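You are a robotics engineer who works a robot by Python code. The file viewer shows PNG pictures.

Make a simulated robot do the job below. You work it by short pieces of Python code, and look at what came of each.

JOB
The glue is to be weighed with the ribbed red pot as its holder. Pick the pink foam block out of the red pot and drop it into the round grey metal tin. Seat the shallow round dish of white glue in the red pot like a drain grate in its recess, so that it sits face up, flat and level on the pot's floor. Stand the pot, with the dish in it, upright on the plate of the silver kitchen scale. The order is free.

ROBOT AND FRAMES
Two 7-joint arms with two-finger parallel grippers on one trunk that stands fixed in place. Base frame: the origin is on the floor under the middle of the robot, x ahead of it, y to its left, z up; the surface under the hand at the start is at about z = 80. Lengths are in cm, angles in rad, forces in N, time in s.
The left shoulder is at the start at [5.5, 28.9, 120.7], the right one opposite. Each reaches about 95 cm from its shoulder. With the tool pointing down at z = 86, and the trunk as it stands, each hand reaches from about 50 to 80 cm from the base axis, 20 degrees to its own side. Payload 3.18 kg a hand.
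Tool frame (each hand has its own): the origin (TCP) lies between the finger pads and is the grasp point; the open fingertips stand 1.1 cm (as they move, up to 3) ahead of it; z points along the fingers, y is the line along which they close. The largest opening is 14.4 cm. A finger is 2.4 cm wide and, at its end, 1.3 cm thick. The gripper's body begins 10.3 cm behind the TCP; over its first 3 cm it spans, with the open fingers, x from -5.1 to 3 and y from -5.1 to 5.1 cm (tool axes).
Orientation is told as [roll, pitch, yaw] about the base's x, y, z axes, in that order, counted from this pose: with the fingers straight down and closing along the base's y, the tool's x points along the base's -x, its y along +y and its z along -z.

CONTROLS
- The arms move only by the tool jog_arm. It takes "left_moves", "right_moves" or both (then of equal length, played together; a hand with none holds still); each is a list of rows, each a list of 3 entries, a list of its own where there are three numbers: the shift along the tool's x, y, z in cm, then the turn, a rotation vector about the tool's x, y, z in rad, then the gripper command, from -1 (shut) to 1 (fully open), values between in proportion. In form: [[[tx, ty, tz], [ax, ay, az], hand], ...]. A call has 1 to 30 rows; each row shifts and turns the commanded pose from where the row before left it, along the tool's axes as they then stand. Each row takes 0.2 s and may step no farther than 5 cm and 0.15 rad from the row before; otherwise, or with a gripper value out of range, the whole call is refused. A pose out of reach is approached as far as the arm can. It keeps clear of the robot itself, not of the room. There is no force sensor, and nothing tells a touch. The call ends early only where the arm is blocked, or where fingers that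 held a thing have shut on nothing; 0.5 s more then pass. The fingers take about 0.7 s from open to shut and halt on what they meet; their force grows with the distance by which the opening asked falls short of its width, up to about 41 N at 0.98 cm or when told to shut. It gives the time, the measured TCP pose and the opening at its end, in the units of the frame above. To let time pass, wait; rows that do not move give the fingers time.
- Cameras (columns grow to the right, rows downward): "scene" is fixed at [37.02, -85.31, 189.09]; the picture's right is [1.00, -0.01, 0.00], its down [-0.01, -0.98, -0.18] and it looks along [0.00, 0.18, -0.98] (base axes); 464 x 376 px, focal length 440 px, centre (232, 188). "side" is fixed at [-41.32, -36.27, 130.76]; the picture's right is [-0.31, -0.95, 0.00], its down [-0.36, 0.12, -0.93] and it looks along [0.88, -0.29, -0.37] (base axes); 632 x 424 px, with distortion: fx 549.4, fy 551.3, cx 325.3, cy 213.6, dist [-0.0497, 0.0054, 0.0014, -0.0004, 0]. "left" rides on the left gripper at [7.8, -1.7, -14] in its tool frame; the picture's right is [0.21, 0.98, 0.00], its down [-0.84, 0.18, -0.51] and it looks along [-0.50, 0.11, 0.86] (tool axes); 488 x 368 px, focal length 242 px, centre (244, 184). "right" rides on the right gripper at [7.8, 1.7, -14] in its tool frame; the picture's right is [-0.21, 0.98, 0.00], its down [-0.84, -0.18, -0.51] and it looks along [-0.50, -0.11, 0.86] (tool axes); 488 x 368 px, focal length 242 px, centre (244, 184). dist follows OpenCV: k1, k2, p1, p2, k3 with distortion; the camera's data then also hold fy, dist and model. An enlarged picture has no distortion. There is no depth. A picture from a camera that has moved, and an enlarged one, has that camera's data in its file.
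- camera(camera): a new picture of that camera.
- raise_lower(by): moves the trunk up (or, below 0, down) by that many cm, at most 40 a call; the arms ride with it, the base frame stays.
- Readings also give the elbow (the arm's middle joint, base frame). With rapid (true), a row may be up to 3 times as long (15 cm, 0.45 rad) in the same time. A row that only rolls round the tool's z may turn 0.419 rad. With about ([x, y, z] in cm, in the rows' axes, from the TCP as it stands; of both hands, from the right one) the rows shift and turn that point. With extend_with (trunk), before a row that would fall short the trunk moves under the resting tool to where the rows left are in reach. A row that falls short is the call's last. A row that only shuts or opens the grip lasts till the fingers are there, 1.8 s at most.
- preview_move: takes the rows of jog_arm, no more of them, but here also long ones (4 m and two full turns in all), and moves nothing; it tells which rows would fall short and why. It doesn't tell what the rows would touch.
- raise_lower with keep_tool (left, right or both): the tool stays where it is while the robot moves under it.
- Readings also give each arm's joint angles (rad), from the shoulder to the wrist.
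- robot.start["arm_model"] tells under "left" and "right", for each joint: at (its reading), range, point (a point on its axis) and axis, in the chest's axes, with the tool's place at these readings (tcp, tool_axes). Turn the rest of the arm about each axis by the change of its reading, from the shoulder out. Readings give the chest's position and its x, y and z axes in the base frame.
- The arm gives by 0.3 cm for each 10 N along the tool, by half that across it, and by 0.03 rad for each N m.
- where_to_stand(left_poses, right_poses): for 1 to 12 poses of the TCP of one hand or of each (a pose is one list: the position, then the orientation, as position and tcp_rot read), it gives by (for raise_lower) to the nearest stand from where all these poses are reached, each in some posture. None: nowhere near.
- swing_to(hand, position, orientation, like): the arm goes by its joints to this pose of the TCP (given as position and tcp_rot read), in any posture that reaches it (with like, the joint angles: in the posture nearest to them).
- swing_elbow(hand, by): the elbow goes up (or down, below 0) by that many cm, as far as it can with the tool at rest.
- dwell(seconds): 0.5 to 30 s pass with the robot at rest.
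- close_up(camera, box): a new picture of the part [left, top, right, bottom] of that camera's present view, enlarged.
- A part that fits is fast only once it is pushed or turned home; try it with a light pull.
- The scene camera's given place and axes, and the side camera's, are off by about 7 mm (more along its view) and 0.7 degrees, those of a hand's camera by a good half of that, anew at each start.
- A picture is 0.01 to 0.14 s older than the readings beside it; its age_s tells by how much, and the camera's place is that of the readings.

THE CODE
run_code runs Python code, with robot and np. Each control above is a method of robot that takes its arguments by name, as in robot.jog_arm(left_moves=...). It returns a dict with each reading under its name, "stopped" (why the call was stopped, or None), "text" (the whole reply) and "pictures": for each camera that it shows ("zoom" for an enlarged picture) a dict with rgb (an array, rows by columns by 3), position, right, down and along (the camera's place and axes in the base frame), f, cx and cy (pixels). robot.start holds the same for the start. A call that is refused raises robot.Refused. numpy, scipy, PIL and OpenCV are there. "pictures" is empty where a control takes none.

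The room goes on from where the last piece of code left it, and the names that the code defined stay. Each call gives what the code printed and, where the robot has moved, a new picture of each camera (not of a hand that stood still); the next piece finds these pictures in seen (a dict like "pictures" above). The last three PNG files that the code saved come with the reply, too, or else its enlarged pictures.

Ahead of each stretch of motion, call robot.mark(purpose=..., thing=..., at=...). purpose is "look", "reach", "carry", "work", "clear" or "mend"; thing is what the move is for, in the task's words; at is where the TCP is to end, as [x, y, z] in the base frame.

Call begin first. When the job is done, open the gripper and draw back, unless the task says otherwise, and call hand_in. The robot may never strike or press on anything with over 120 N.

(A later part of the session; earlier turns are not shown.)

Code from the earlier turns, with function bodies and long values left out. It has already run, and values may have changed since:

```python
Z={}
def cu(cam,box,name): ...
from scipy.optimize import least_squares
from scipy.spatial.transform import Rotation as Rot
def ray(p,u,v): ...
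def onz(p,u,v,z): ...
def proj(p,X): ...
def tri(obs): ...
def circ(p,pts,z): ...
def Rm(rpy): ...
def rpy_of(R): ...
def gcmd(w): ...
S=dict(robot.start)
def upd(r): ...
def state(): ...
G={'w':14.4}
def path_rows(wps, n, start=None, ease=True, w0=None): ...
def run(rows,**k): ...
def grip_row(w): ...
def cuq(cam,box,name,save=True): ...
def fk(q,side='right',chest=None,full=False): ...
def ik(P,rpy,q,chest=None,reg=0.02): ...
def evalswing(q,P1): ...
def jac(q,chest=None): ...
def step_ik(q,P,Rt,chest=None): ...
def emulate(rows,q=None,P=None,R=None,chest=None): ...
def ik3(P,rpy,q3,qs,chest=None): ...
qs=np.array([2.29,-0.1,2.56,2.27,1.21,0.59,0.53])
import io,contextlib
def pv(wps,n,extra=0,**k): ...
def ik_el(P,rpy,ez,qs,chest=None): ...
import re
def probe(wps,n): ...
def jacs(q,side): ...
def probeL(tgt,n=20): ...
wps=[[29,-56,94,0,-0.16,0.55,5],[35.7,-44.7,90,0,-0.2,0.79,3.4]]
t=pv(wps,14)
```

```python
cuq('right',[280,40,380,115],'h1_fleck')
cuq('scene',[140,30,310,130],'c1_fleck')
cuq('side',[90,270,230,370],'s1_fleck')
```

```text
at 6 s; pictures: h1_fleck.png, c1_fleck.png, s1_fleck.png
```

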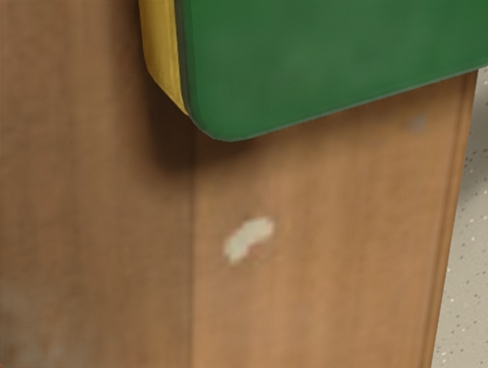

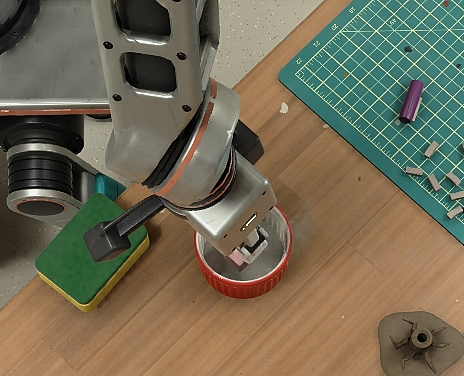

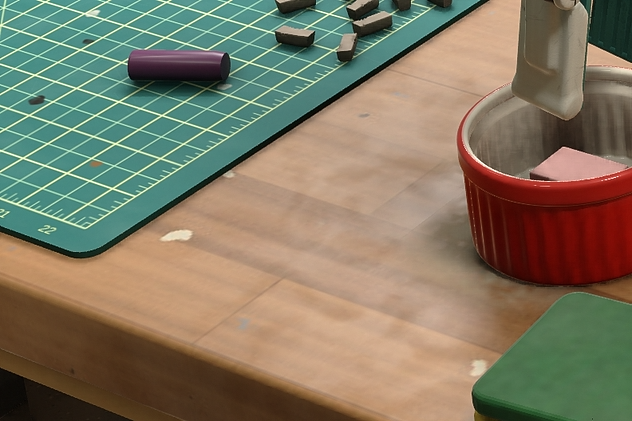

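```python
for n,p in Z.items():
    if 'cam' not in p:
        p=dict(p);p['cam']={'sc':'scene','sd':'side','r1':'right','r_':'right'}[n[:2]]
        p['tcp']=np.array(robot.start['right_position']);p['rot']=np.array(robot.start['right_tcp_rot']);p['w']=14.37;Z[n]=p
PT={ # static points; names that begin with t_ lie on the table
'stump':[('sc1',406,174),('sd1',246,77),('r1',240.5,355),('h1_stump',227,173.5),('c1_stump',91.5,110),('s1_stump',205.5,260.5)],
'twig':[('h1_stump',45,139.5),('s1_stump',374,234)],
't_f1':[('h1_stump',130,86),('c1_stump',88,183),('s1_stump',342,309)],
't_f2':[('h1_stump',67,264),('c1_stump',300,194.5),('s1_stump',276,135.5)],
't_f3':[('h1_stump',165,161),('c1_stump',143,156.5),('s1_stump',263,267)],
't_f4':[('h1_fleck',247,238),('s1_fleck',478,368),('r1',435,49)],
't_f5':[('c1_fleck',284,107.5),('s1_fleck',177,236),('h1_pot',426,298)],
'T':[('sc_scale',110,160.5),('sd_scale',374,235.5),('r0_scale',207,102)],
'b1':[('sc_pot',235,152),('sd_pot',240,218),('h1_pot',266,164)],
'b2':[('sc_pot',275,189),('sd_pot',292,179),('h1_pot',210,172)],
'b3':[('sc_pot',217,246),('sd_pot',393,208),('h1_pot',191,100)],
'b4':[('sc_pot',177,209),('h1_pot',252,91)],
'b3f':[('sc_pot',218,260),('h1_pot',191,78)],
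'b4f':[('sc_pot',178,224),('h1_pot',249,67)],
}
CI={ # horizontal circles
'dish':{'sc_dish':[(152,184),(318,184),(235,103.5),(235,265.5)],'sd_dish':[(134,222),(490,226),(312,124),(310,326),(150,266),(465,276)],'r0_dish':[(139,200),(351,168),(262,86),(226,281)]},
'tin':{'sc1':[(211.5,300),(305,300),(258,255),(258,346)],'sd1':[(434,122),(585,122),(509,87),(510,158)],'r0_tin':[(117,236),(387,218),(258,120),(240,336)]},
'pot':{'sc_pot':[(110,178),(340,178),(225,70),(228,286)],'sd_pot':[(133,160),(486,128),(335,52),(280,234),(200,86),(430,198)],'h1_pot':[(228,47),(104,160),(358,145),(140,78),(320,76)]},
}
# finger features: (picture, kind, side(+1/-1), u, v)
FI=[('sd_hand0','hub',1,101,229),('sd_hand0','hub',-1,535,187),('r_f1','hub',1,390,191),('r_f2','hub',-1,84,251),
('h1_pot','hub',-1,71,290),('h1_pot','hub',1,370,237),('s1_pot','hub',1,304,123),('s1_pot','hub',-1,396,59),
('sd_hand0','px',-1,485,346),('sd_hand0','mx',-1,449,326),('r_f1','px',1,97,50),('r_f1','mx',1,97,160),('r_f2','px',-1,332,35),('r_f2','mx',-1,377,127),
('h1_pot','px',-1,166,166),('h1_pot','mx',-1,187,228),('h1_pot','px',1,283,143),('s1_stump','px',-1,100,399),('s1_stump','mx',-1,38,371)]
def corr(p,c):
    A=np.array([p['right'],p['down'],p['along']]).T
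    A2=A@Rot.from_rotvec(c[3:]).as_matrix()
    return dict(position=np.array(p['position'])+A@c[:3],right=A2[:,0],down=A2[:,1],along=A2[:,2],f=p['f'],cx=p['cx'],cy=p['cy'])
def BA(verbose=True):
    pn=list(PT);cn=list(CI);ws=sorted({round(Z[f[0]]['w'],1) for f in FI})
    x0=[0]*18+[80,1.3,0.9,5.6,1.15]+[1.1 if w>14 else 2.8 for w in ws]
    for n in pn: x0+=list(tri([(Z[a],u,v) for a,u,v in PT[n]])[0])
    for n in cn:
        z={'d':81.8}.get(n[0],85.1);a=list(CI[n])[0];c,d,_=circ(Z[a],CI[n][a],z);x0+=[c[0],c[1],z,d/2]
    def unpack(x):
        C=dict(scene=x[0:6],side=x[6:12],right=x[12:18]);k=23;tip=dict(zip(ws,x[k:k+len(ws)]));k+=len(ws)
        P={n:x[k+3*i:k+3*i+3] for i,n in enumerate(pn)};k+=3*len(pn)
        Cc={n:x[k+4*i:k+4*i+4] for i,n in enumerate(cn)}
        return C,x[18],x[19:23],tip,P,Cc
    def res(x,lab=None):
        C,zt,(hx,hy,hz,px),tip,P,Cc=unpack(x);r=[];cache={}
        def cam(a):
            if a not in cache: cache[a]=corr(Z[a],C[Z[a]['cam']])
            return cache[a]
        def add(name,v):
            r.extend(v)
            if lab is not None: lab.append((name,np.round(v,1)))
        def pe(a,X,u,v,s):
            c=cam(a);dist=(X-c['position'])@c['along'];k=dist/c['f']
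            return (proj(c,X)-[u,v])*k/np.hypot(s,1.0*k)
        for k,(s,a) in dict(scene=(0.7,0.012),side=(0.7,0.012),right=(0.3,0.006)).items(): add('prior '+k,np.r_[C[k][:3]/s,C[k][3:]/a])
        add('tip',[(tip[14.4]-1.1)/0.1,(px-1.15)/0.1])
        for n in pn:
            for a,u,v in PT[n]: add(n+' '+a,pe(a,P[n],u,v,0.05))
            if n.startswith('t_'): add(n,[(P[n][2]-zt)/0.02])
        for n in cn:
            for a,pts in CI[n].items():
                add(n+' '+a,[(np.linalg.norm(onz(cam(a),u,v,Cc[n][2])[:2]-Cc[n][:2])-Cc[n][3])/0.07 for u,v in pts])
        for a,kind,sd,u,v in FI:
            p=Z[a];w=p['w'];t=tip[round(w,1)]
            l={'hub':[hx,sd*(w/2+hy),t-hz],'px':[px,sd*w/2,t],'mx':[-px,sd*w/2,t]}[kind]
            add(a+' '+kind+str(sd),pe(a,p['tcp']+Rm(p['rot'])@np.array(l),u,v,0.06))
        return np.array(r)
    s=least_squares(res,np.array(x0,float),loss='soft_l1',f_scale=2)
    out=unpack(s.x);lab=[];res(s.x,lab)
    sd=unpack(np.sqrt(np.diag(np.linalg.inv(s.jac.T@s.jac))))
    if verbose:
        print('cost',s.cost,len(s.fun),len(s.x));print({k:v.round(3) for k,v in out[0].items()});print('table',out[1].round(2),sd[1].round(2),'finger',out[2].round(2),{k:round(v,2) for k,v in out[3].items()})
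        for k,v in out[4].items(): print(k,v.round(2),end='; ')
        print()
        for k,v in out[5].items(): print(k,v.round(2),sd[5][k].round(2))
        print([l for l in lab if np.abs(l[1]).max()>1.8])
    return out
B=BA()
def cc(a): return corr(Z[a],B[0][Z[a]['cam']])
```

```text
cost 16.314544103306492 186 79
{'scene': array([-0.179, -0.082,  0.314, -0.002,  0.002,  0.012]), 'side': array([ 0.199,  0.198,  0.452, -0.002, -0.006,  0.002]), 'right': array([ 0.005, -0.35 ,  0.064, -0.007,  0.008, -0.001])}
table 79.94 0.13 finger [1.29 1.41 6.03 1.19] {3.4: np.float64(2.81), 14.4: np.float64(1.06)}
stump [ 53.06 -52.99  82.83]; twig [ 58.24 -61.02  80.36]; t_f1 [ 52.95 -58.29  79.94]; t_f2 [ 70.3  -59.56  79.94]; t_f3 [ 57.56 -56.14  79.94]; t_f4 [ 28.92 -38.97  79.94]; t_f5 [ 41.02 -28.61  79.94]; T [ 43.73 -88.29  81.93]; b1 [ 37.17 -41.99  82.56]; b2 [ 38.67 -43.48  82.49]; b3 [ 36.43 -45.69  82.53]; b4 [ 34.95 -44.19  82.59]; b3f [ 36.45 -45.69  80.87]; b4f [ 34.94 -44.16  80.83]; 
dish [ 29.37 -59.58  81.37   3.1 ] [0.07 0.04 0.13 0.02]
tin [ 39.04 -65.1   84.89   4.17] [0.09 0.05 0.13 0.02]
pot [ 36.78 -43.85  84.65   4.24] [0.06 0.05 0.13 0.02]
[('T sd_scale', array([-2. ,  0.3])), ('h1_pot mx-1', array([-0.4,  2.5]))]
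at 6 s; pictures: none, as the robot has not moved
```

```python
wps=[[36.15,-44.5,87.2,0,-0.2,0.785,3.4],[36.47,-44.17,84.3,0,-0.2,0.785,3.4]]
t=pv(wps,5);print(t)
if 'every' in t:
    robot.mark(purpose='reach',thing='pink foam block',at=[36.47,-44.17,84.3])
    r=run(path_rows(wps,5)+[grip_row(1.6)])
    cuq('right',[150,90,340,234],'h2_pot')
    cuq('side',[160,235,290,345],'s2_pot')
```

```text
every row is in reach
max step 1.46 0.005
{'time_s': 7.7, 'right_position': [36.51, -44.19, 84.46], 'right_tcp_rot': [0.005, -0.204, 0.783], 'right_gripper_width': 2.21, 'right_joint angles': [2.236, 0.124, 2.56, 2.269, 1.508, 0.679, 0.052], 'right_elbow': [35.69, -35.28, 140.21], 'chest position': [3.48, 0.07, 120.83], 'stopped': None}
at 8 s; pictures: scene, right, side, h2_pot.png, s2_pot.png
```

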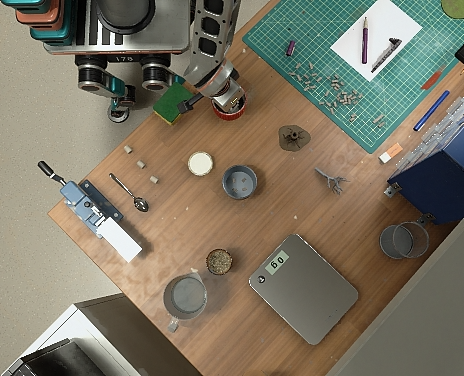

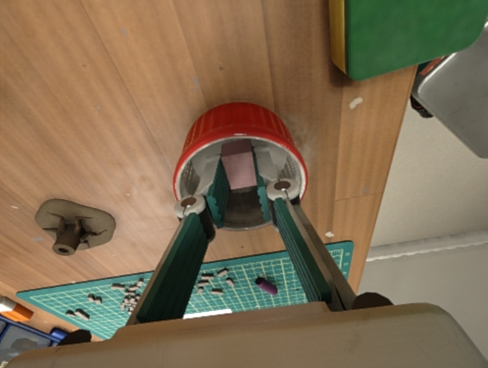

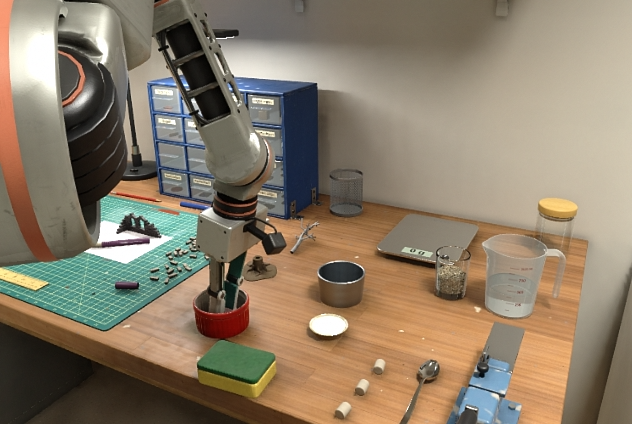

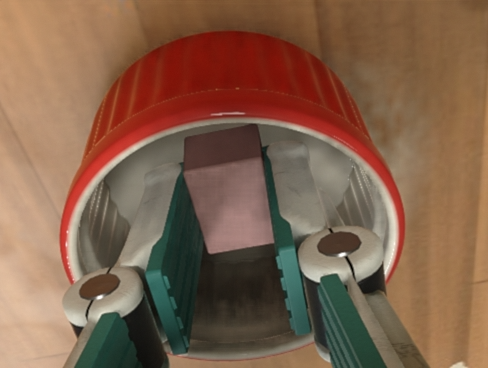

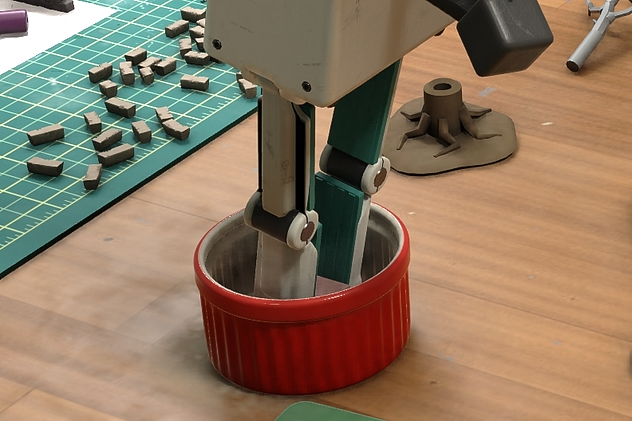

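```python
for yaw,a in [(0.3,0),(0.5,0),(0.3,0.08),(0.79,0.1)]:
    w1=[[36.4,-44.6,89,0,-0.2,0.785,1.6],[36.9,-49,91.5,0,-0.16,0.7,1.6],[38.7,-61.5,91.3,0,-0.03,yaw+0.05,1.6],[39.04,-65.1,88.6,0,0,yaw,1.6],[39.04,-65.1,85.7,0,0,yaw,1.6]]
    w2=[[39.04,-65.1,90,0,0,yaw,3],[29.4,-59.6,89,0,-a,yaw,7.5],[29.4,-59.6,83.6,0,-a,yaw,7.5],[29.4,-59.6,90,0,-a,yaw,6],[36.8,-43.85,90,0,-a,yaw,6],[36.8,-43.85,87.3,0,-a,yaw,6]]
    print(yaw,a,pv(w1,14),'|',pv(w1+w2,30))
```

```text
0.3 0 every row is in reach | right hand would fall short: row 26, 27, 29, 30 (row 26: the arm would meet the robot's body; short by 1.2 cm and 0.0 rad
0.5 0 every row is in reach | right hand would fall short: row 26, 27, 29, 30 (row 26: the arm would meet the robot's body; short by 1.2 cm and 0.0 rad
0.3 0.08 every row is in reach | right hand would fall short: row 27, 29, 30 (row 27: the arm would meet the robot's body; short by 1.2 cm and 0.0 rad
0.79 0.1 every row is in reach | right hand would fall short: row 29, 30 (row 29: the arm would meet the robot's body; short by 1.2 cm and 0.0 rad
at 8 s; pictures: scene, side
```

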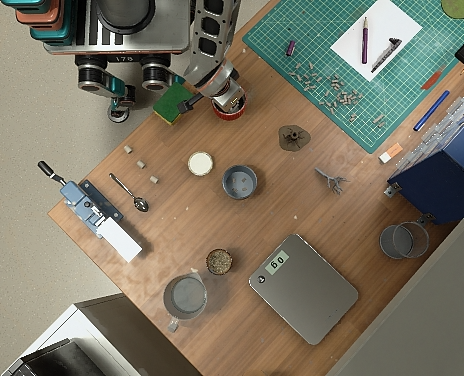

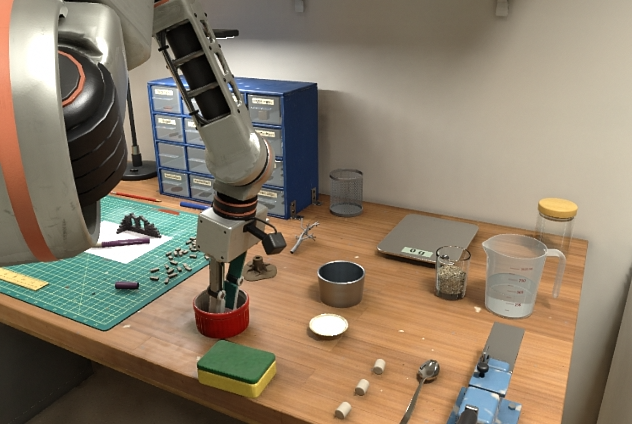

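```python
for P,rp in [([35.5,-46.2,89.4],0),([36,-45.1,89.3],0),([44.3,-48.8,95],0),([44.7,-47.4,95],0),([43.5,-50.9,87.5],0),([44.2,-49.3,86.4],0),([36.46,-43.95,84.8],-0.15),([36.46,-43.95,89],-0.1)]:
    q,e=ik3(np.array(P),[0,rp,0.79],2.566,qs);print(P,q.round(2),fk(q,full=True)[2][3].round(1))
yaw=0.785
w1=[[36.4,-44.6,89,0,-0.2,0.785,1.6],[36.9,-49,91.5,0,-0.2,yaw,1.6],[38.3,-61.8,91.3,0,-0.15,yaw,1.6],[38.7,-65.45,88.6,0,-0.15,yaw,1.6],[38.8,-65.35,85.7,0,-0.15,yaw,1.6]]
t=pv(w1,14);print(t)
if 'every' in t:
    robot.mark(purpose='carry',thing='pink foam block',at=[38.8,-65.35,85.7])
    r=run(path_rows(w1,14))
    if not r['stopped'] and np.linalg.norm(np.array(S['right_position'])-w1[-1][:3])<0.6:
        robot.mark(purpose='clear',thing='pink foam block',at=[38.8,-65.35,85.7])
        r=run([grip_row(3.2)])
    cuq('right',[150,90,340,234],'h3_tin')
    cuq('side',[280,225,410,345],'s3_tin')
    cuq('scene',[198,72,262,128],'c3_pot')
```

```text
[35.5, -46.2, 89.4] [2.39 0.04 2.57 2.27 1.03 0.47 0.66] [ 32.7 -31.9 144.9]
[36, -45.1, 89.3] [ 2.36 -0.03  2.57  2.27  1.09  0.52  0.62] [ 33.5 -29.6 144.3]
[44.3, -48.8, 95] [2.44 0.03 2.57 1.98 0.45 0.71 1.15] [ 31.5 -31.7 146.2]
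[44.7, -47.4, 95] [ 2.42 -0.02  2.57  1.99  0.51  0.73  1.13] [ 32.  -29.8 145.9]
[43.5, -50.9, 87.5] [2.26 0.11 2.57 1.94 0.72 0.6  0.95] [ 35.5 -34.3 140.9]
[44.2, -49.3, 86.4] [2.21 0.04 2.57 1.94 0.82 0.62 0.89] [ 36.7 -32.  139.5]
[36.46, -43.95, 84.8] [2.23 0.06 2.57 2.27 1.49 0.65 0.13] [ 36.1 -32.8 140.3]
[36.46, -43.95, 89] [2.38 0.03 2.57 2.3  1.24 0.56 0.42] [ 33.1 -31.5 144.5]
every row is in reach
max step 2.95 0.016
{'time_s': 11.0, 'right_position': [38.52, -65.3, 85.59], 'right_tcp_rot': [0.002, -0.154, 0.782], 'right_gripper_width': 2.21, 'right_joint angles': [2.131, 0.408, 2.295, 1.712, 0.846, 0.925, 0.393], 'right_elbow': [34.47, -45.36, 135.34], 'chest position': [3.48, 0.07, 120.84], 'stopped': None}
{'time_s': 11.8, 'right_position': [38.51, -65.29, 85.57], 'right_tcp_rot': [0.002, -0.154, 0.782], 'right_gripper_width': 3.26, 'right_joint angles': [2.131, 0.408, 2.295, 1.712, 0.848, 0.925, 0.391], 'right_elbow': [34.47, -45.36, 135.34], 'chest position': [3.48, 0.07, 120.84], 'stopped': None}
at 12 s; pictures: scene, right, side, h3_tin.png, s3_tin.png, c3_pot.png
```

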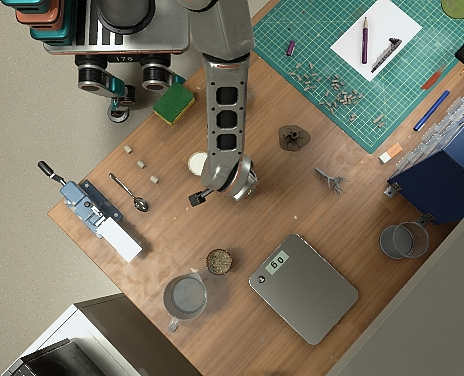

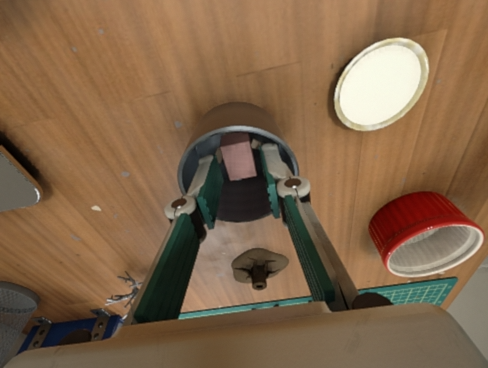

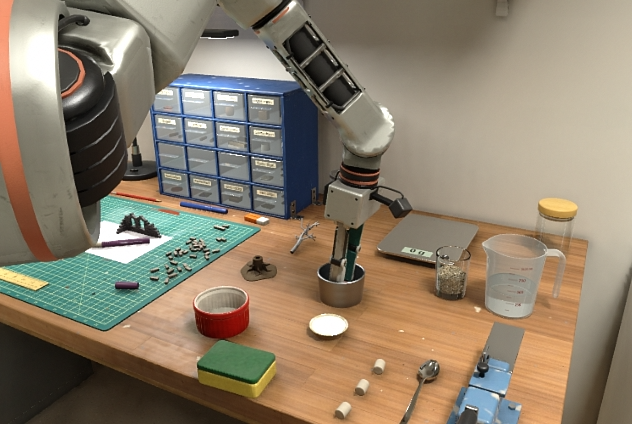

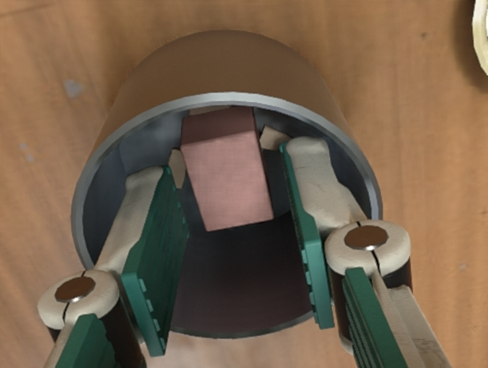

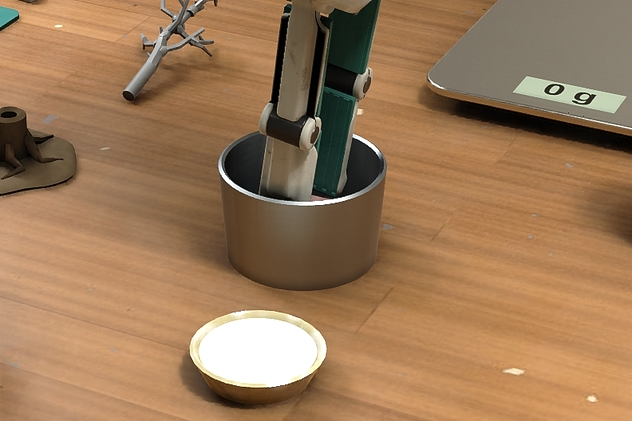

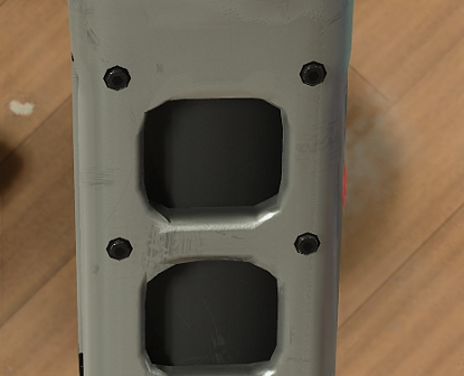

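```python
cuq('right',[310,30,455,139],'h3_dish')
cuq('right',[358,182,488,280],'h3_pot')
cuq('side',[182,278,262,342],'s3_pot')
```

```text
at 12 s; pictures: h3_dish.png, h3_pot.png, s3_pot.png
```

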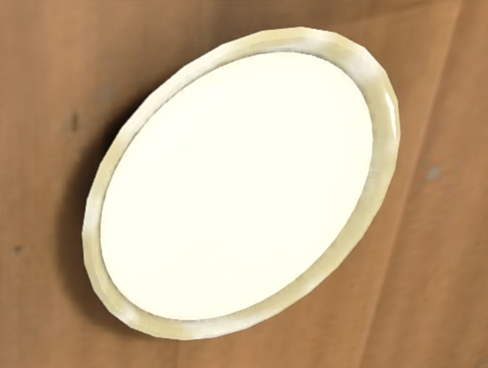

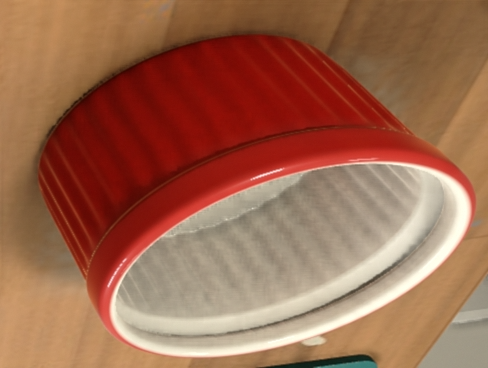

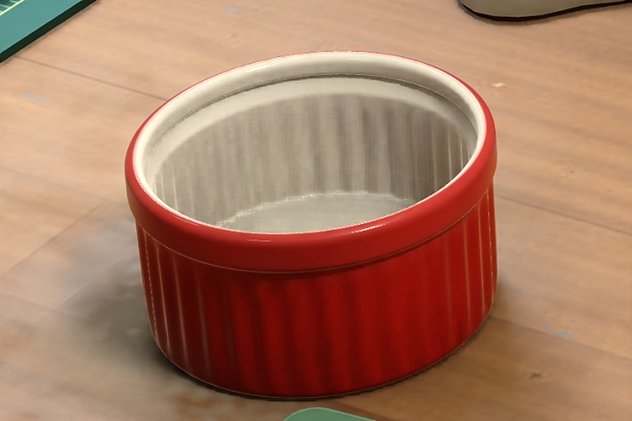

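```python
CI['dish']['h3_dish']=[(82,240),(400,125),(300,26),(182,340),(365,48),(107,308),(300,297),(172,78)]
CI['pot']['h3_pot']=[(111,305),(471,205),(370,157),(205,356),(230,187),(365,315)]
CI['dglue']={'h3_dish':[(100,230),(372,135),(285,52),(188,320)],'sd_dish':[(159,230),(466,230),(312,145),(200,172),(420,170)],'sc_dish':[(165,186),(306,186),(235,116),(235,255)],'r0_dish':[(153,195),(335,168),(260,98),(228,267)]}
FI+=[('h3_tin','hub',-1,75,289),('h3_tin','hub',1,366,238),('s3_tin','hub',1,314,134),('s3_tin','hub',-1,367,85),('h2_pot','hub',-1,99,286),('h2_pot','hub',1,339,244),('s2_pot','hub',1,308,232),('s2_pot','hub',-1,381,177)]
PT['t_f6']=[('h3_dish',433,173),('sc_dish',162,87),('r0_dish',371,52)]
PT['t_f6']=[('h3_dish',433,173),('sc_dish',162,87),('r0_dish',371,52)]
PT['t_f5'].append(('h3_pot',314,341))
B=BA()
zp=B[5]['pot'][2]
print('pot outer',circ(cc('sc_pot'),[(104,182),(346,182),(225,66)],zp-0.3))
print('pot inner top',circ(cc('s3_pot'),[(143,168),(478,138),(335,75),(220,98),(430,91)],zp-0.7),circ(cc('s3_pot'),[(143,168),(478,138),(335,75),(220,98),(430,91)],zp-0.5))
for z in [80.4,80.7,81.0,81.3]:
    print(z,'floor',circ(cc('sc_pot'),[(131,195),(160,146),(225,122),(290,145),(322,195)],z),circ(cc('s3_pot'),[(220,224),(270,203),(335,192),(400,198)],z))
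print('dish base',circ(cc('sd_dish'),[(200,337),(245,361),(310,371),(380,360),(425,337)],B[1]))
cuq('side',[325,268,365,296],'s3_tip')
```

```text
cost 33.95781918001027 242 88
{'scene': array([-0.251,  0.089,  0.215, -0.   ,  0.002,  0.013]), 'side': array([-0.037,  0.216,  0.273, -0.002, -0.003,  0.002]), 'right': array([ 0.077, -0.303,  0.019, -0.004,  0.005, -0.001])}
table 79.96 0.11 finger [1.28 1.43 6.03 1.19] {2.2: np.float64(3.03), 3.3: np.float64(2.77), 3.4: np.float64(2.82), 14.4: np.float64(1.03)}
stump [ 53.05 -53.04  82.83]; twig [ 58.33 -61.12  80.32]; t_f1 [ 52.93 -58.34  79.96]; t_f2 [ 70.29 -59.66  79.96]; t_f3 [ 57.54 -56.21  79.96]; t_f4 [ 28.89 -38.97  79.96]; t_f5 [ 41.02 -28.6   79.97]; T [ 43.64 -88.35  81.95]; b1 [ 37.16 -41.98  82.56]; b2 [ 38.66 -43.48  82.49]; b3 [ 36.42 -45.69  82.53]; b4 [ 34.93 -44.17  82.57]; b3f [ 36.43 -45.69  80.85]; b4f [ 34.93 -44.15  80.8 ]; t_f6 [ 26.48 -55.42  79.96]; 
dish [ 29.34 -59.59  81.36   3.1 ] [0.04 0.04 0.11 0.02]
tin [ 38.99 -65.14  84.91   4.17] [0.07 0.04 0.11 0.02]
pot [ 36.75 -43.84  84.66   4.27] [0.04 0.04 0.1  0.02]
dglue [ 29.34 -59.59  81.21   2.67] [0.04 0.04 0.11 0.02]
[('T sd_scale', array([-2.3,  0.5])), ('pot h3_pot', array([-0.1,  0.5,  1. ,  1.1,  3.4,  1.3])), ('h1_pot mx-1', array([-0.7,  2.4]))]
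pot outer (array([ 36.76, -43.82]), np.float64(9.03), 0.0)
pot inner top (array([ 37.02, -43.84]), np.float64(8.16), 0.005) (array([ 36.68, -43.81]), np.float64(8.12), 0.005)
80.4 floor (array([ 36.78, -43.65]), np.float64(7.56), 0.013) (array([ 37.59, -43.91]), np.float64(7.32), 0.006)
80.7 floor (array([ 36.78, -43.76]), np.float64(7.54), 0.013) (array([ 37.11, -43.86]), np.float64(7.27), 0.006)
81.0 floor (array([ 36.78, -43.88]), np.float64(7.52), 0.013) (array([ 36.64, -43.82]), np.float64(7.23), 0.006)
81.3 floor (array([ 36.78, -43.99]), np.float64(7.5), 0.013) (array([ 36.17, -43.77]), np.float64(7.19), 0.006)
dish base (array([ 29.33, -59.58]), np.float64(4.79), 0.008)
at 12 s; pictures: s3_tip.png
```

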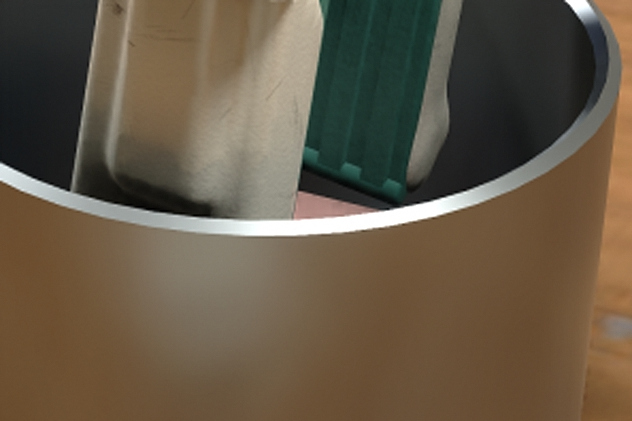

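```python
def T_(p,r):
    T=np.eye(4);T[:3,:3]=Rm(r);T[:3,3]=p;return T
Tc=T_([18.94,-69.5,107.21],[0,-0.001,-0.002])
for (pm,rm),(pt,rt) in [(([18.94,-69.51,107.2],[0,-0.001,-0.002]),([35.7,-44.7,90],[0,-0.2,0.79])),(([35.73,-44.75,89.8],[-0.005,-0.195,0.793]),([36.47,-44.17,84.3],[0,-0.2,0.785])),(([36.51,-44.19,84.46],[0.005,-0.204,0.783]),([38.8,-65.35,85.7],[0,-0.15,0.785]))]:
    Tc=Tc@np.linalg.inv(T_(pm,rm))@T_(pt,rt);print(Tc[:3,3].round(2),rpy_of(Tc[:3,:3]).round(3))
G['T']=Tc
def cstart(): return list(G['T'][:3,3])+list(rpy_of(G['T'][:3,:3]))+[G['w']]
def run(rows,**k):
    r=robot.jog_arm(right_moves=rows,**k);upd(r);G['w']=(rows[-1][2]+1)*7.2
    for a in rows:
        D=np.eye(4);D[:3,3]=a[0];D[:3,:3]=Rot.from_rotvec(a[1]).as_matrix();G['T']=G['T']@D
    state();print('cmd',np.round(cstart(),3))
    if r['stopped']: print(r['text'])
    return r
yaw=0.3
w=[[38.3,-65.5,89.0,0,-0.15,0.78,3.2],[35.5,-63.6,90.3,0,-0.1,0.65,3.4],[31,-60.6,89.5,0,-0.03,0.42,6.0],[29.4,-59.6,87,0,0,yaw,7.4],[29.34,-59.59,83.8,0,0,yaw,7.4]]
n=13
rows=path_rows(w,n,start=cstart())
Ls=list(S['left_position'])+list(S['left_tcp_rot'])+[14.4]
L=path_rows([[Ls[0]+2,Ls[1]+19,Ls[2]]+Ls[3:]],n,start=Ls)
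t=robot.preview_move(right_moves=rows,left_moves=L)['text'];print(t)
if 'every' in t and np.linalg.norm(Tc[:3,3]-S['right_position'])<0.25:
    robot.mark(purpose='reach',thing='dish of white glue',at=[29.34,-59.59,83.8])
    r=run(rows,left_moves=L)
    cuq('right',[150,90,340,234],'h4_dish')
    cuq('side',[280,275,376,345],'s4_dish')
    cuq('scene',[170,125,270,210],'c4_dish')
```

```text
[ 35.7  -44.69  90.01] [ 0.   -0.2   0.79]
[ 36.44 -44.07  84.51] [ 0.005 -0.205  0.782]
[ 38.71 -65.24  85.74] [ 0.    -0.151  0.784]
max step 2.13 0.088
max step 1.94 0.0
every row is in reach
at 12 s; pictures: scene, side
```

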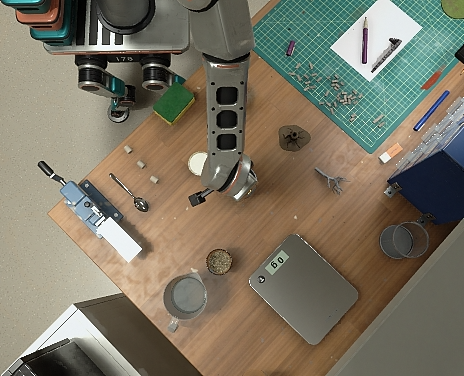

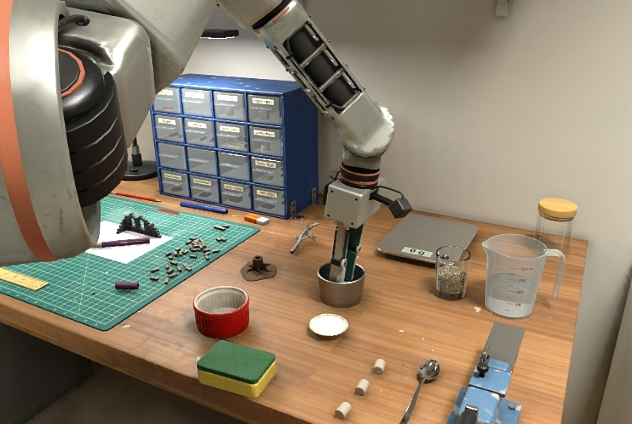

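```python
robot.mark(purpose='reach',thing='dish of white glue',at=[29.34,-59.59,83.8])
r=run(rows,left_moves=L);print(S['left_position'])
cuq('right',[150,90,340,234],'h4_dish')
cuq('side',[280,275,376,345],'s4_dish')
cuq('scene',[170,125,270,210],'c4_dish')
```

```text
{'time_s': 15.0, 'right_position': [29.32, -59.51, 84.22], 'right_tcp_rot': [0.009, 0.001, 0.301], 'right_gripper_width': 7.49, 'right_joint angles': [2.103, 0.257, 2.265, 2.084, 1.21, 0.756, 0.578], 'right_elbow': [36.62, -40.43, 136.32], 'chest position': [3.34, 0.07, 120.74], 'stopped': None}
cmd [ 29.34 -59.59  83.8   -0.     0.     0.3    7.4 ]
[43.38, 12.5, 111.52]
at 15 s; pictures: scene, right, left, side, h4_dish.png, s4_dish.png, c4_dish.png
```

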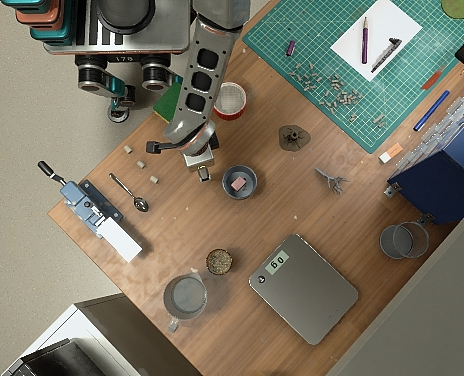

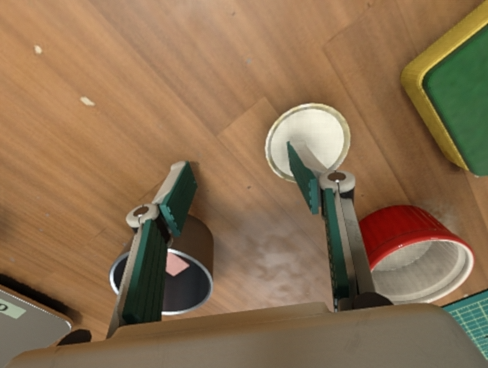

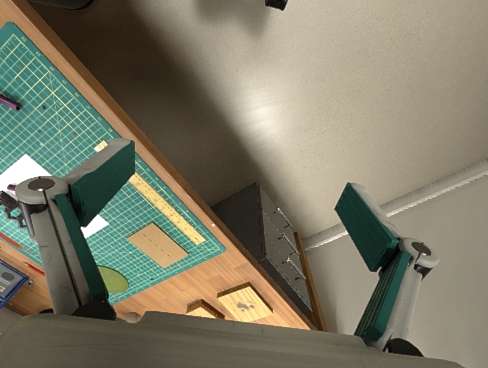

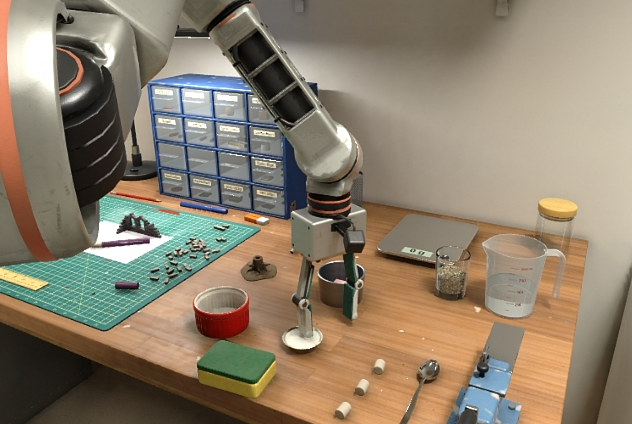

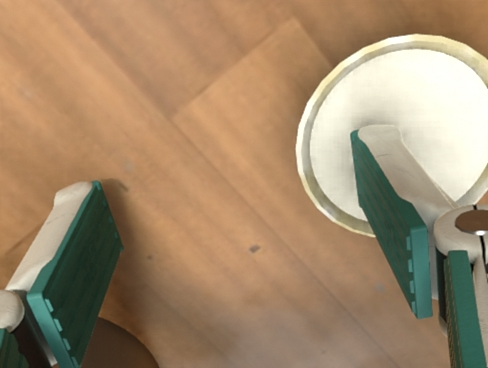

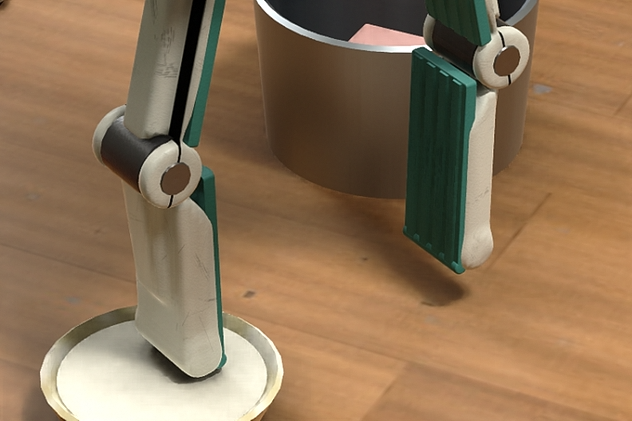

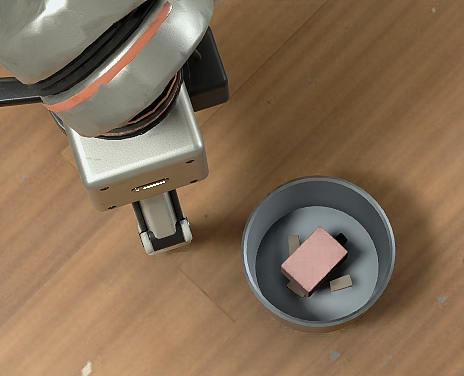

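```python
cuq('right',[248,95,372,189],'h5_dish')
cuq('side',[268,314,336,360],'s5_dish')
cuq('right',[340,195,488,310],'h5_pot')
```

```text
at 15 s; pictures: h5_dish.png, s5_dish.png, h5_pot.png
```

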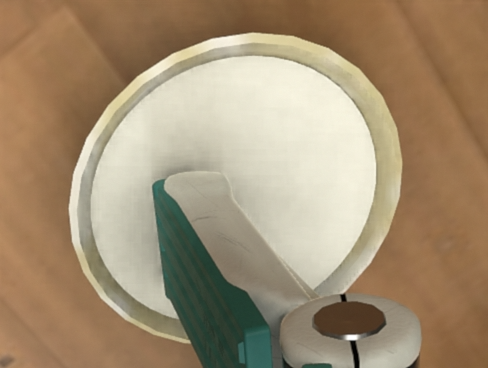

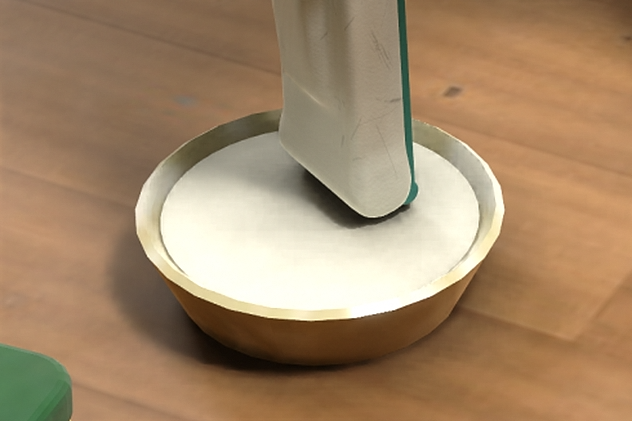

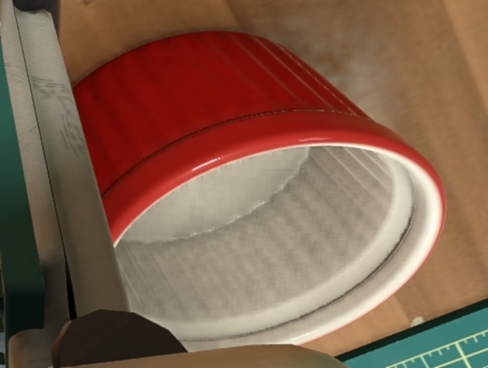

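```python
CI['dish2']={'h5_dish':[(69,212),(402,162),(250,33),(120,90),(365,66),(110,308),(375,255)],'s5_dish':[(136,218),(504,208),(310,321),(180,286),(450,288),(200,135),(460,142)]}
FI+=[('s4_dish','hub',1,175,180),('s4_dish','hub',-1,507,61),('h5_dish','hub',1,349,319),('s4_dish','px',-1,460,273),('s4_dish','mx',-1,403,233),('h4_dish','px',-1,99,181),('h4_dish','px',1,351,132),('h5_dish','px',1,153,183)]
B=BA()
p=Z['h5_dish'];R=Rm(p['rot'])
print('tips',[(p['tcp']+R@np.array([0,s*3.75,B[3][7.5]])).round(2) for s in (1,-1)])
print('pot now',circ(cc('h5_pot'),[(310,141),(200,175),(440,205),(400,157),(380,299)],B[5]['pot'][2]))
print('sponge',[onz(cc('c1_fleck'),u,v,83).round(1) for u,v in [(147,232),(88,303),(36,264),(98,194)]])
```

```text
cost 41.50892249646451 272 93
{'scene': array([-0.262,  0.071,  0.244, -0.   ,  0.002,  0.014]), 'side': array([-0.07 ,  0.228,  0.248, -0.002, -0.003,  0.002]), 'right': array([ 0.104, -0.289,  0.003, -0.003,  0.005, -0.001])}
table 79.96 0.11 finger [1.26 1.45 6.01 1.19] {2.2: np.float64(3.04), 3.3: np.float64(2.77), 3.4: np.float64(2.83), 7.5: np.float64(2.89), 14.4: np.float64(1.03)}
stump [ 53.02 -53.04  82.84]; twig [ 58.28 -61.12  80.32]; t_f1 [ 52.9  -58.34  79.96]; t_f2 [ 70.25 -59.66  79.96]; t_f3 [ 57.51 -56.2   79.96]; t_f4 [ 28.86 -38.95  79.96]; t_f5 [ 41.   -28.59  79.97]; T [ 43.59 -88.33  81.96]; b1 [ 37.14 -41.97  82.56]; b2 [ 38.64 -43.47  82.49]; b3 [ 36.39 -45.67  82.52]; b4 [ 34.91 -44.16  82.56]; b3f [ 36.41 -45.68  80.85]; b4f [ 34.91 -44.14  80.79]; t_f6 [ 26.46 -55.4   79.96]; 
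dish [ 29.31 -59.58  81.36   3.1 ] [0.04 0.03 0.1  0.02]
tin [ 38.95 -65.12  84.91   4.17] [0.07 0.04 0.11 0.02]
pot [ 36.73 -43.83  84.66   4.27] [0.04 0.04 0.1  0.02]
dglue [ 29.31 -59.57  81.21   2.67] [0.04 0.04 0.11 0.02]
dish2 [ 27.4  -54.74  81.26   3.1 ] [0.06 0.03 0.11 0.02]
[('T sd_scale', array([-2.4,  0.5])), ('pot h3_pot', array([-0.1,  0.5,  0.8,  1.1,  3.3,  1.3])), ('h1_pot mx-1', array([-1. ,  2.4])), ('h5_dish px1', array([ 1.9, -0.6]))]
tips [array([ 28.2 , -55.9 ,  81.37]), array([ 30.42, -63.07,  81.3 ])]
pot now (array([ 36.57, -44.07]), np.float64(8.24), 0.035)
sponge [array([ 27.8, -42.4,  83. ]), array([ 22.4, -49.2,  83. ]), array([ 17.5, -45.3,  83. ]), array([ 23.3, -38.5,  83. ])]
at 15 s; pictures: none, as the robot has not moved
```

```python
yaw=0.3
w=[[29.3,-59.5,85.6,0,0,yaw,7.4],[28.3,-57.0,86.1,0,0,yaw,7.4],[27.42,-54.76,85.2,0,0,yaw,7.4]]
rows=path_rows(w,6,start=cstart())
t=robot.preview_move(right_moves=rows)['text'];print(t)
print(pv(w+[[27.4,-54.74,83.9,0,0,yaw,6],[27.4,-54.74,89.5,0,0,yaw,6],[36.73,-43.83,89.8,0,0,yaw,6],[36.73,-43.83,87.4,0,0,yaw,6]],28,start=cstart()))
if 'every' in t:
    robot.mark(purpose='mend',thing='dish of white glue',at=[27.4,-54.74,83.88])
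    r=run(rows)
    cuq('right',[150,90,340,234],'h6_dish')
    cuq('side',[254,290,350,360],'s6_dish')
    cuq('side',[182,278,262,342],'s6_pot')
```

```text
max step 1.68 0.0
every row is in reach
right hand would fall short: row 21, 22, 23, 26, 27, 28 (row 21: the arm would meet the robot's body; short by 0.9 cm and 0.0 rad
{'time_s': 16.7, 'right_position': [27.44, -54.76, 85.12], 'right_tcp_rot': [-0.002, 0.0, 0.302], 'right_gripper_width': 7.44, 'right_joint angles': [2.173, 0.194, 2.306, 2.262, 1.388, 0.677, 0.443], 'right_elbow': [36.09, -37.91, 138.26], 'chest position': [3.57, -0.06, 120.76], 'stopped': None}
cmd [ 27.42 -54.76  85.2   -0.     0.     0.3    7.4 ]
at 17 s; pictures: scene, right, side, h6_dish.png, s6_dish.png, s6_pot.png
```

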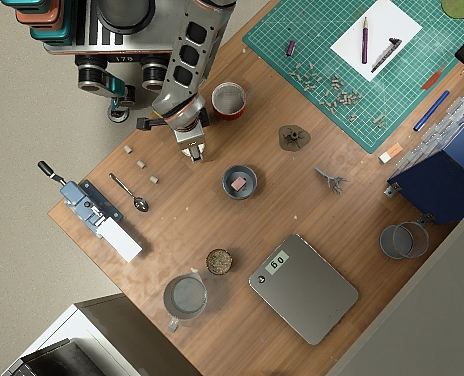

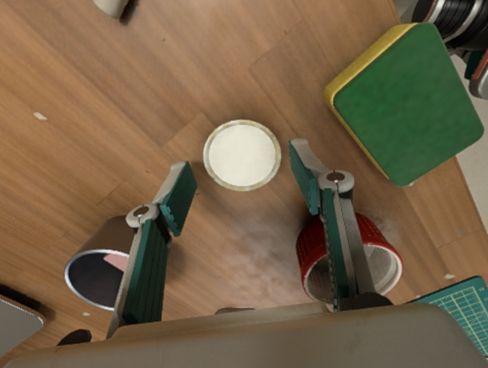

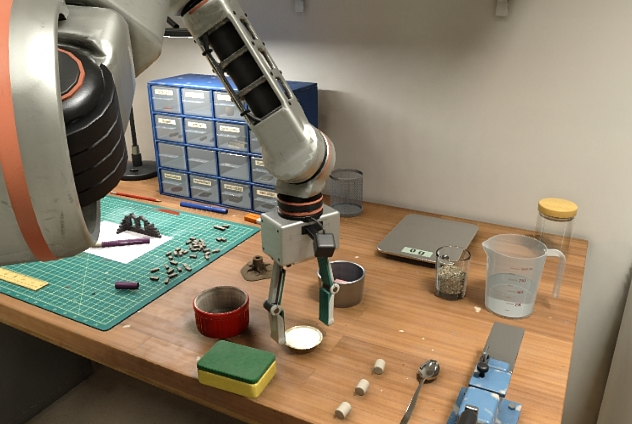

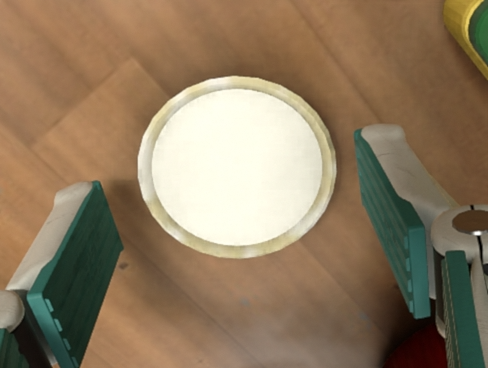

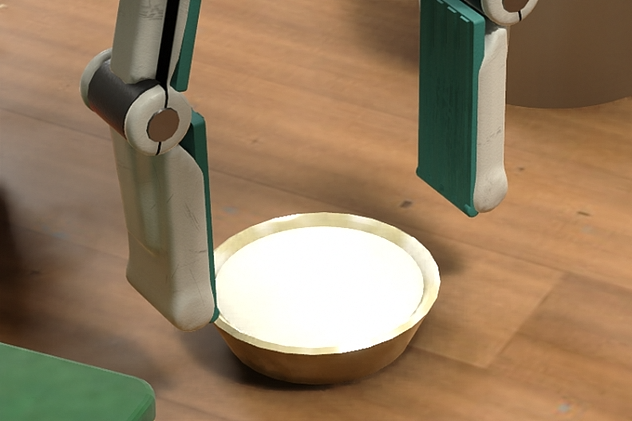

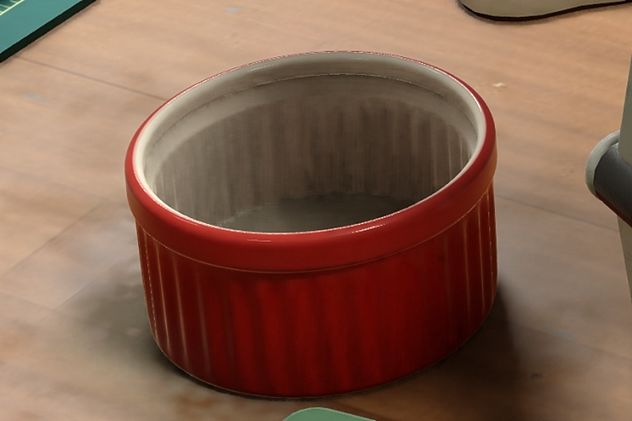

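```python
def probe2(wps,n):
    with contextlib.redirect_stdout(io.StringIO()): rows=path_rows(wps,n,ease=False,start=cstart())
    t=robot.preview_move(right_moves=rows)['text']
    m=re.search(r'row ([\d, ]+)',t);bad=[int(x) for x in m.group(1).replace(',',' ').split()] if m and 'short' in t else []
    print(t.split('; with ext')[0])
    P=G['T'][:3,3].copy();R=G['T'][:3,:3].copy()
    for i,r in enumerate(rows):
        P=P+R@np.array(r[0]);R=R@Rot.from_rotvec(r[1]).as_matrix()
        if bad and abs(i+1-bad[0]+0.5)<1:
            q,e=ik3(P,rpy_of(R),2.566,qs);print('  ',i+1,P.round(1),q.round(2),fk(q,full=True)[2][3].round(1))
probe2([[27.4,-54.74,89.5,0,0,0.3,6],[36.73,-43.83,89.8,0,0,0.3,6],[36.73,-43.83,87.4,0,0,0.3,6]],30)
probe2([[38,-60,95,0,0,0.4,4],[45,-46,95,0,0,0.79,4],[45,-40,95,0,0,0.79,4]],30)
for yaw in [0.3,0.79,1.05]:
    for a in [0.08,0.12,0.16,0.2,0.25]:
        print(yaw,a,pv([[27.4,-54.74,84,0,-a,yaw,6],[27.4,-54.74,89.5,0,-a,yaw,6],[36.73-2.9*a*np.cos(yaw),-43.83-2.9*a*np.sin(yaw),89.8,0,-a,yaw,6],[36.73-2.9*a*np.cos(yaw),-43.83-2.9*a*np.sin(yaw),87.4,0,-a,yaw,6]],30,start=cstart()))
```

```text
right hand would fall short: row 22, 23, 24, 25, 28, 29, 30 (row 22: the arm would meet the robot's body; short by 0.8 cm and 0.0 rad; another posture of the arm reaches the last pose
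   21 [ 35.  -45.8  89.8] [2.41 0.03 2.57 2.3  1.05 0.46 1.13] [ 32.4 -31.5 145.4]
   22 [ 35.5 -45.2  89.8] [ 2.39 -0.01  2.57  2.29  1.07  0.5   1.13] [ 32.9 -30.1 144.9]
right hand would fall short: row 24, 25, 26, 27, 28, 29, 30 (row 24: the arm would meet the robot's body; short by 1.4 cm and 0.017 rad; another posture of the arm reaches the last pose
   23 [ 44.7 -48.8  95. ] [2.43 0.03 2.57 1.97 0.46 0.72 1.18] [ 31.7 -31.6 146.1]
   24 [ 44.9 -47.4  95. ] [ 2.42 -0.02  2.57  1.99  0.51  0.73  1.13] [ 32.1 -29.8 145.8]
0.3 0.08 right hand would fall short: row 23, 24, 27, 28, 29, 30 (row 23: the arm would meet the robot's body; short by 0.7 cm and 0.0 rad
0.3 0.12 right hand would fall short: row 24, 27, 28, 29, 30 (row 24: the arm would meet the robot's body; short by 0.4 cm and 0.0 rad
0.3 0.16 right hand would fall short: row 28, 29, 30 (row 28: the arm would meet the robot's body; short by 0.7 cm and 0.0 rad
0.3 0.2 every row is in reach
0.3 0.25 every row is in reach
0.79 0.08 right hand would fall short: row 25, 28, 29, 30 (row 25: the arm would meet the robot's body; short by 0.3 cm and 0.0 rad
0.79 0.12 right hand would fall short: row 30 (row 30: the arm would meet the robot's body; short by 0.6 cm and 0.0 rad
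0.79 0.16 every row is in reach
0.79 0.2 every row is in reach
0.79 0.25 every row is in reach
1.05 0.08 right hand would fall short: row 26, 28, 29, 30 (row 26: the arm would meet the robot's body; short by 0.6 cm and 0.0 rad
1.05 0.12 every row is in reach
1.05 0.16 every row is in reach
1.05 0.2 every row is in reach
1.05 0.25 every row is in reach
at 17 s; pictures: scene, side
```

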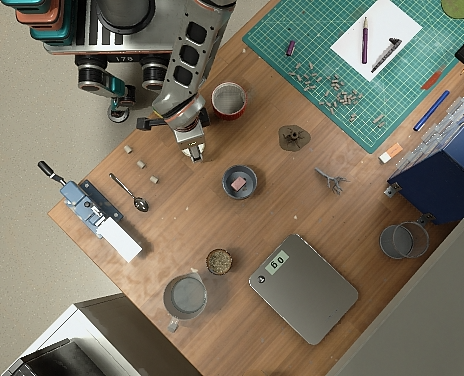

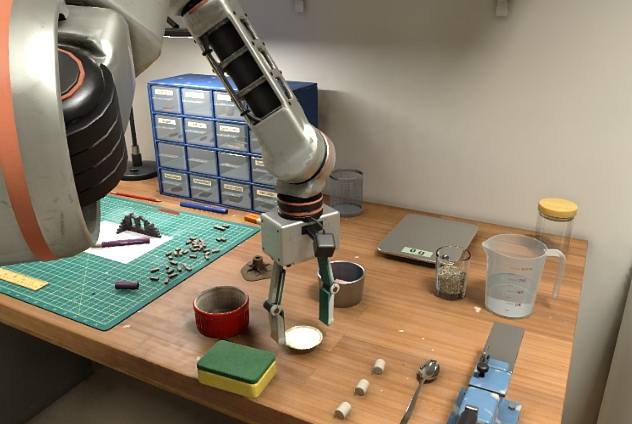

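```python
CI['dish3']={'h6_dish':[(137,170),(337,163),(237,75.5),(236,258.5)],'s6_dish':[(440,279),(322,212),(320,354),(400,333),(245,343),(395,227)]}
FI+=[('s6_dish','hub',1,163,124.5),('s6_dish','px',-1,473,217),('s6_dish','mx',-1,416,174),('h6_dish','px',-1,99,181),('h6_dish','px',1,354,131),('h6_dish','mx',-1,123,247),('s6_dish','px',1,217,320)]
B=BA(False);print(B[3],B[5]['dish3'].round(2),B[5]['pot'].round(2))
a=0.14;yaw=0.4
D=B[5]['dish3'][:3].copy();D[2]=81.35
P=D-Rm([0,-a,yaw])@np.array([0.25,0,2.92-0.42]);print(P)
rows=path_rows([list(P)+[0,-a,yaw,7.4]],3,start=cstart())
t=robot.preview_move(right_moves=rows)['text'];print(t)
if 'every' in t and np.linalg.norm(D[:2]-[27.4,-54.74])<0.5:
    robot.mark(purpose='reach',thing='dish of white glue',at=P.round(2).tolist())
    r=run(rows)
    cuq('right',[150,90,340,234],'h7_dish')
    cuq('side',[262,303,342,357],'s7_dish')
```

```text
{2.2: np.float64(3.0459593078665477), 3.3: np.float64(2.777139072820922), 3.4: np.float64(2.8278850917214062), 7.4: np.float64(2.731571376183483), 7.5: np.float64(2.8880946674850434), 14.4: np.float64(1.0335051766372536)} [ 27.26 -54.63  81.42   3.1 ] [ 36.74 -43.82  84.66   4.27]
[ 27.16286072 -54.67139897  83.86042577]
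max step 0.59 0.074
every row is in reach
{'time_s': 17.9, 'right_position': [27.07, -54.66, 83.96], 'right_tcp_rot': [-0.003, -0.14, 0.404], 'right_gripper_width': 7.44, 'right_joint angles': [2.213, 0.347, 2.304, 2.281, 1.536, 0.728, 0.051], 'right_elbow': [34.07, -43.15, 138.52], 'chest position': [3.57, -0.05, 120.76], 'stopped': None}
cmd [ 27.163 -54.671  83.86    0.     -0.14    0.4     7.4  ]
at 18 s; pictures: scene, right, side, h7_dish.png, s7_dish.png
```

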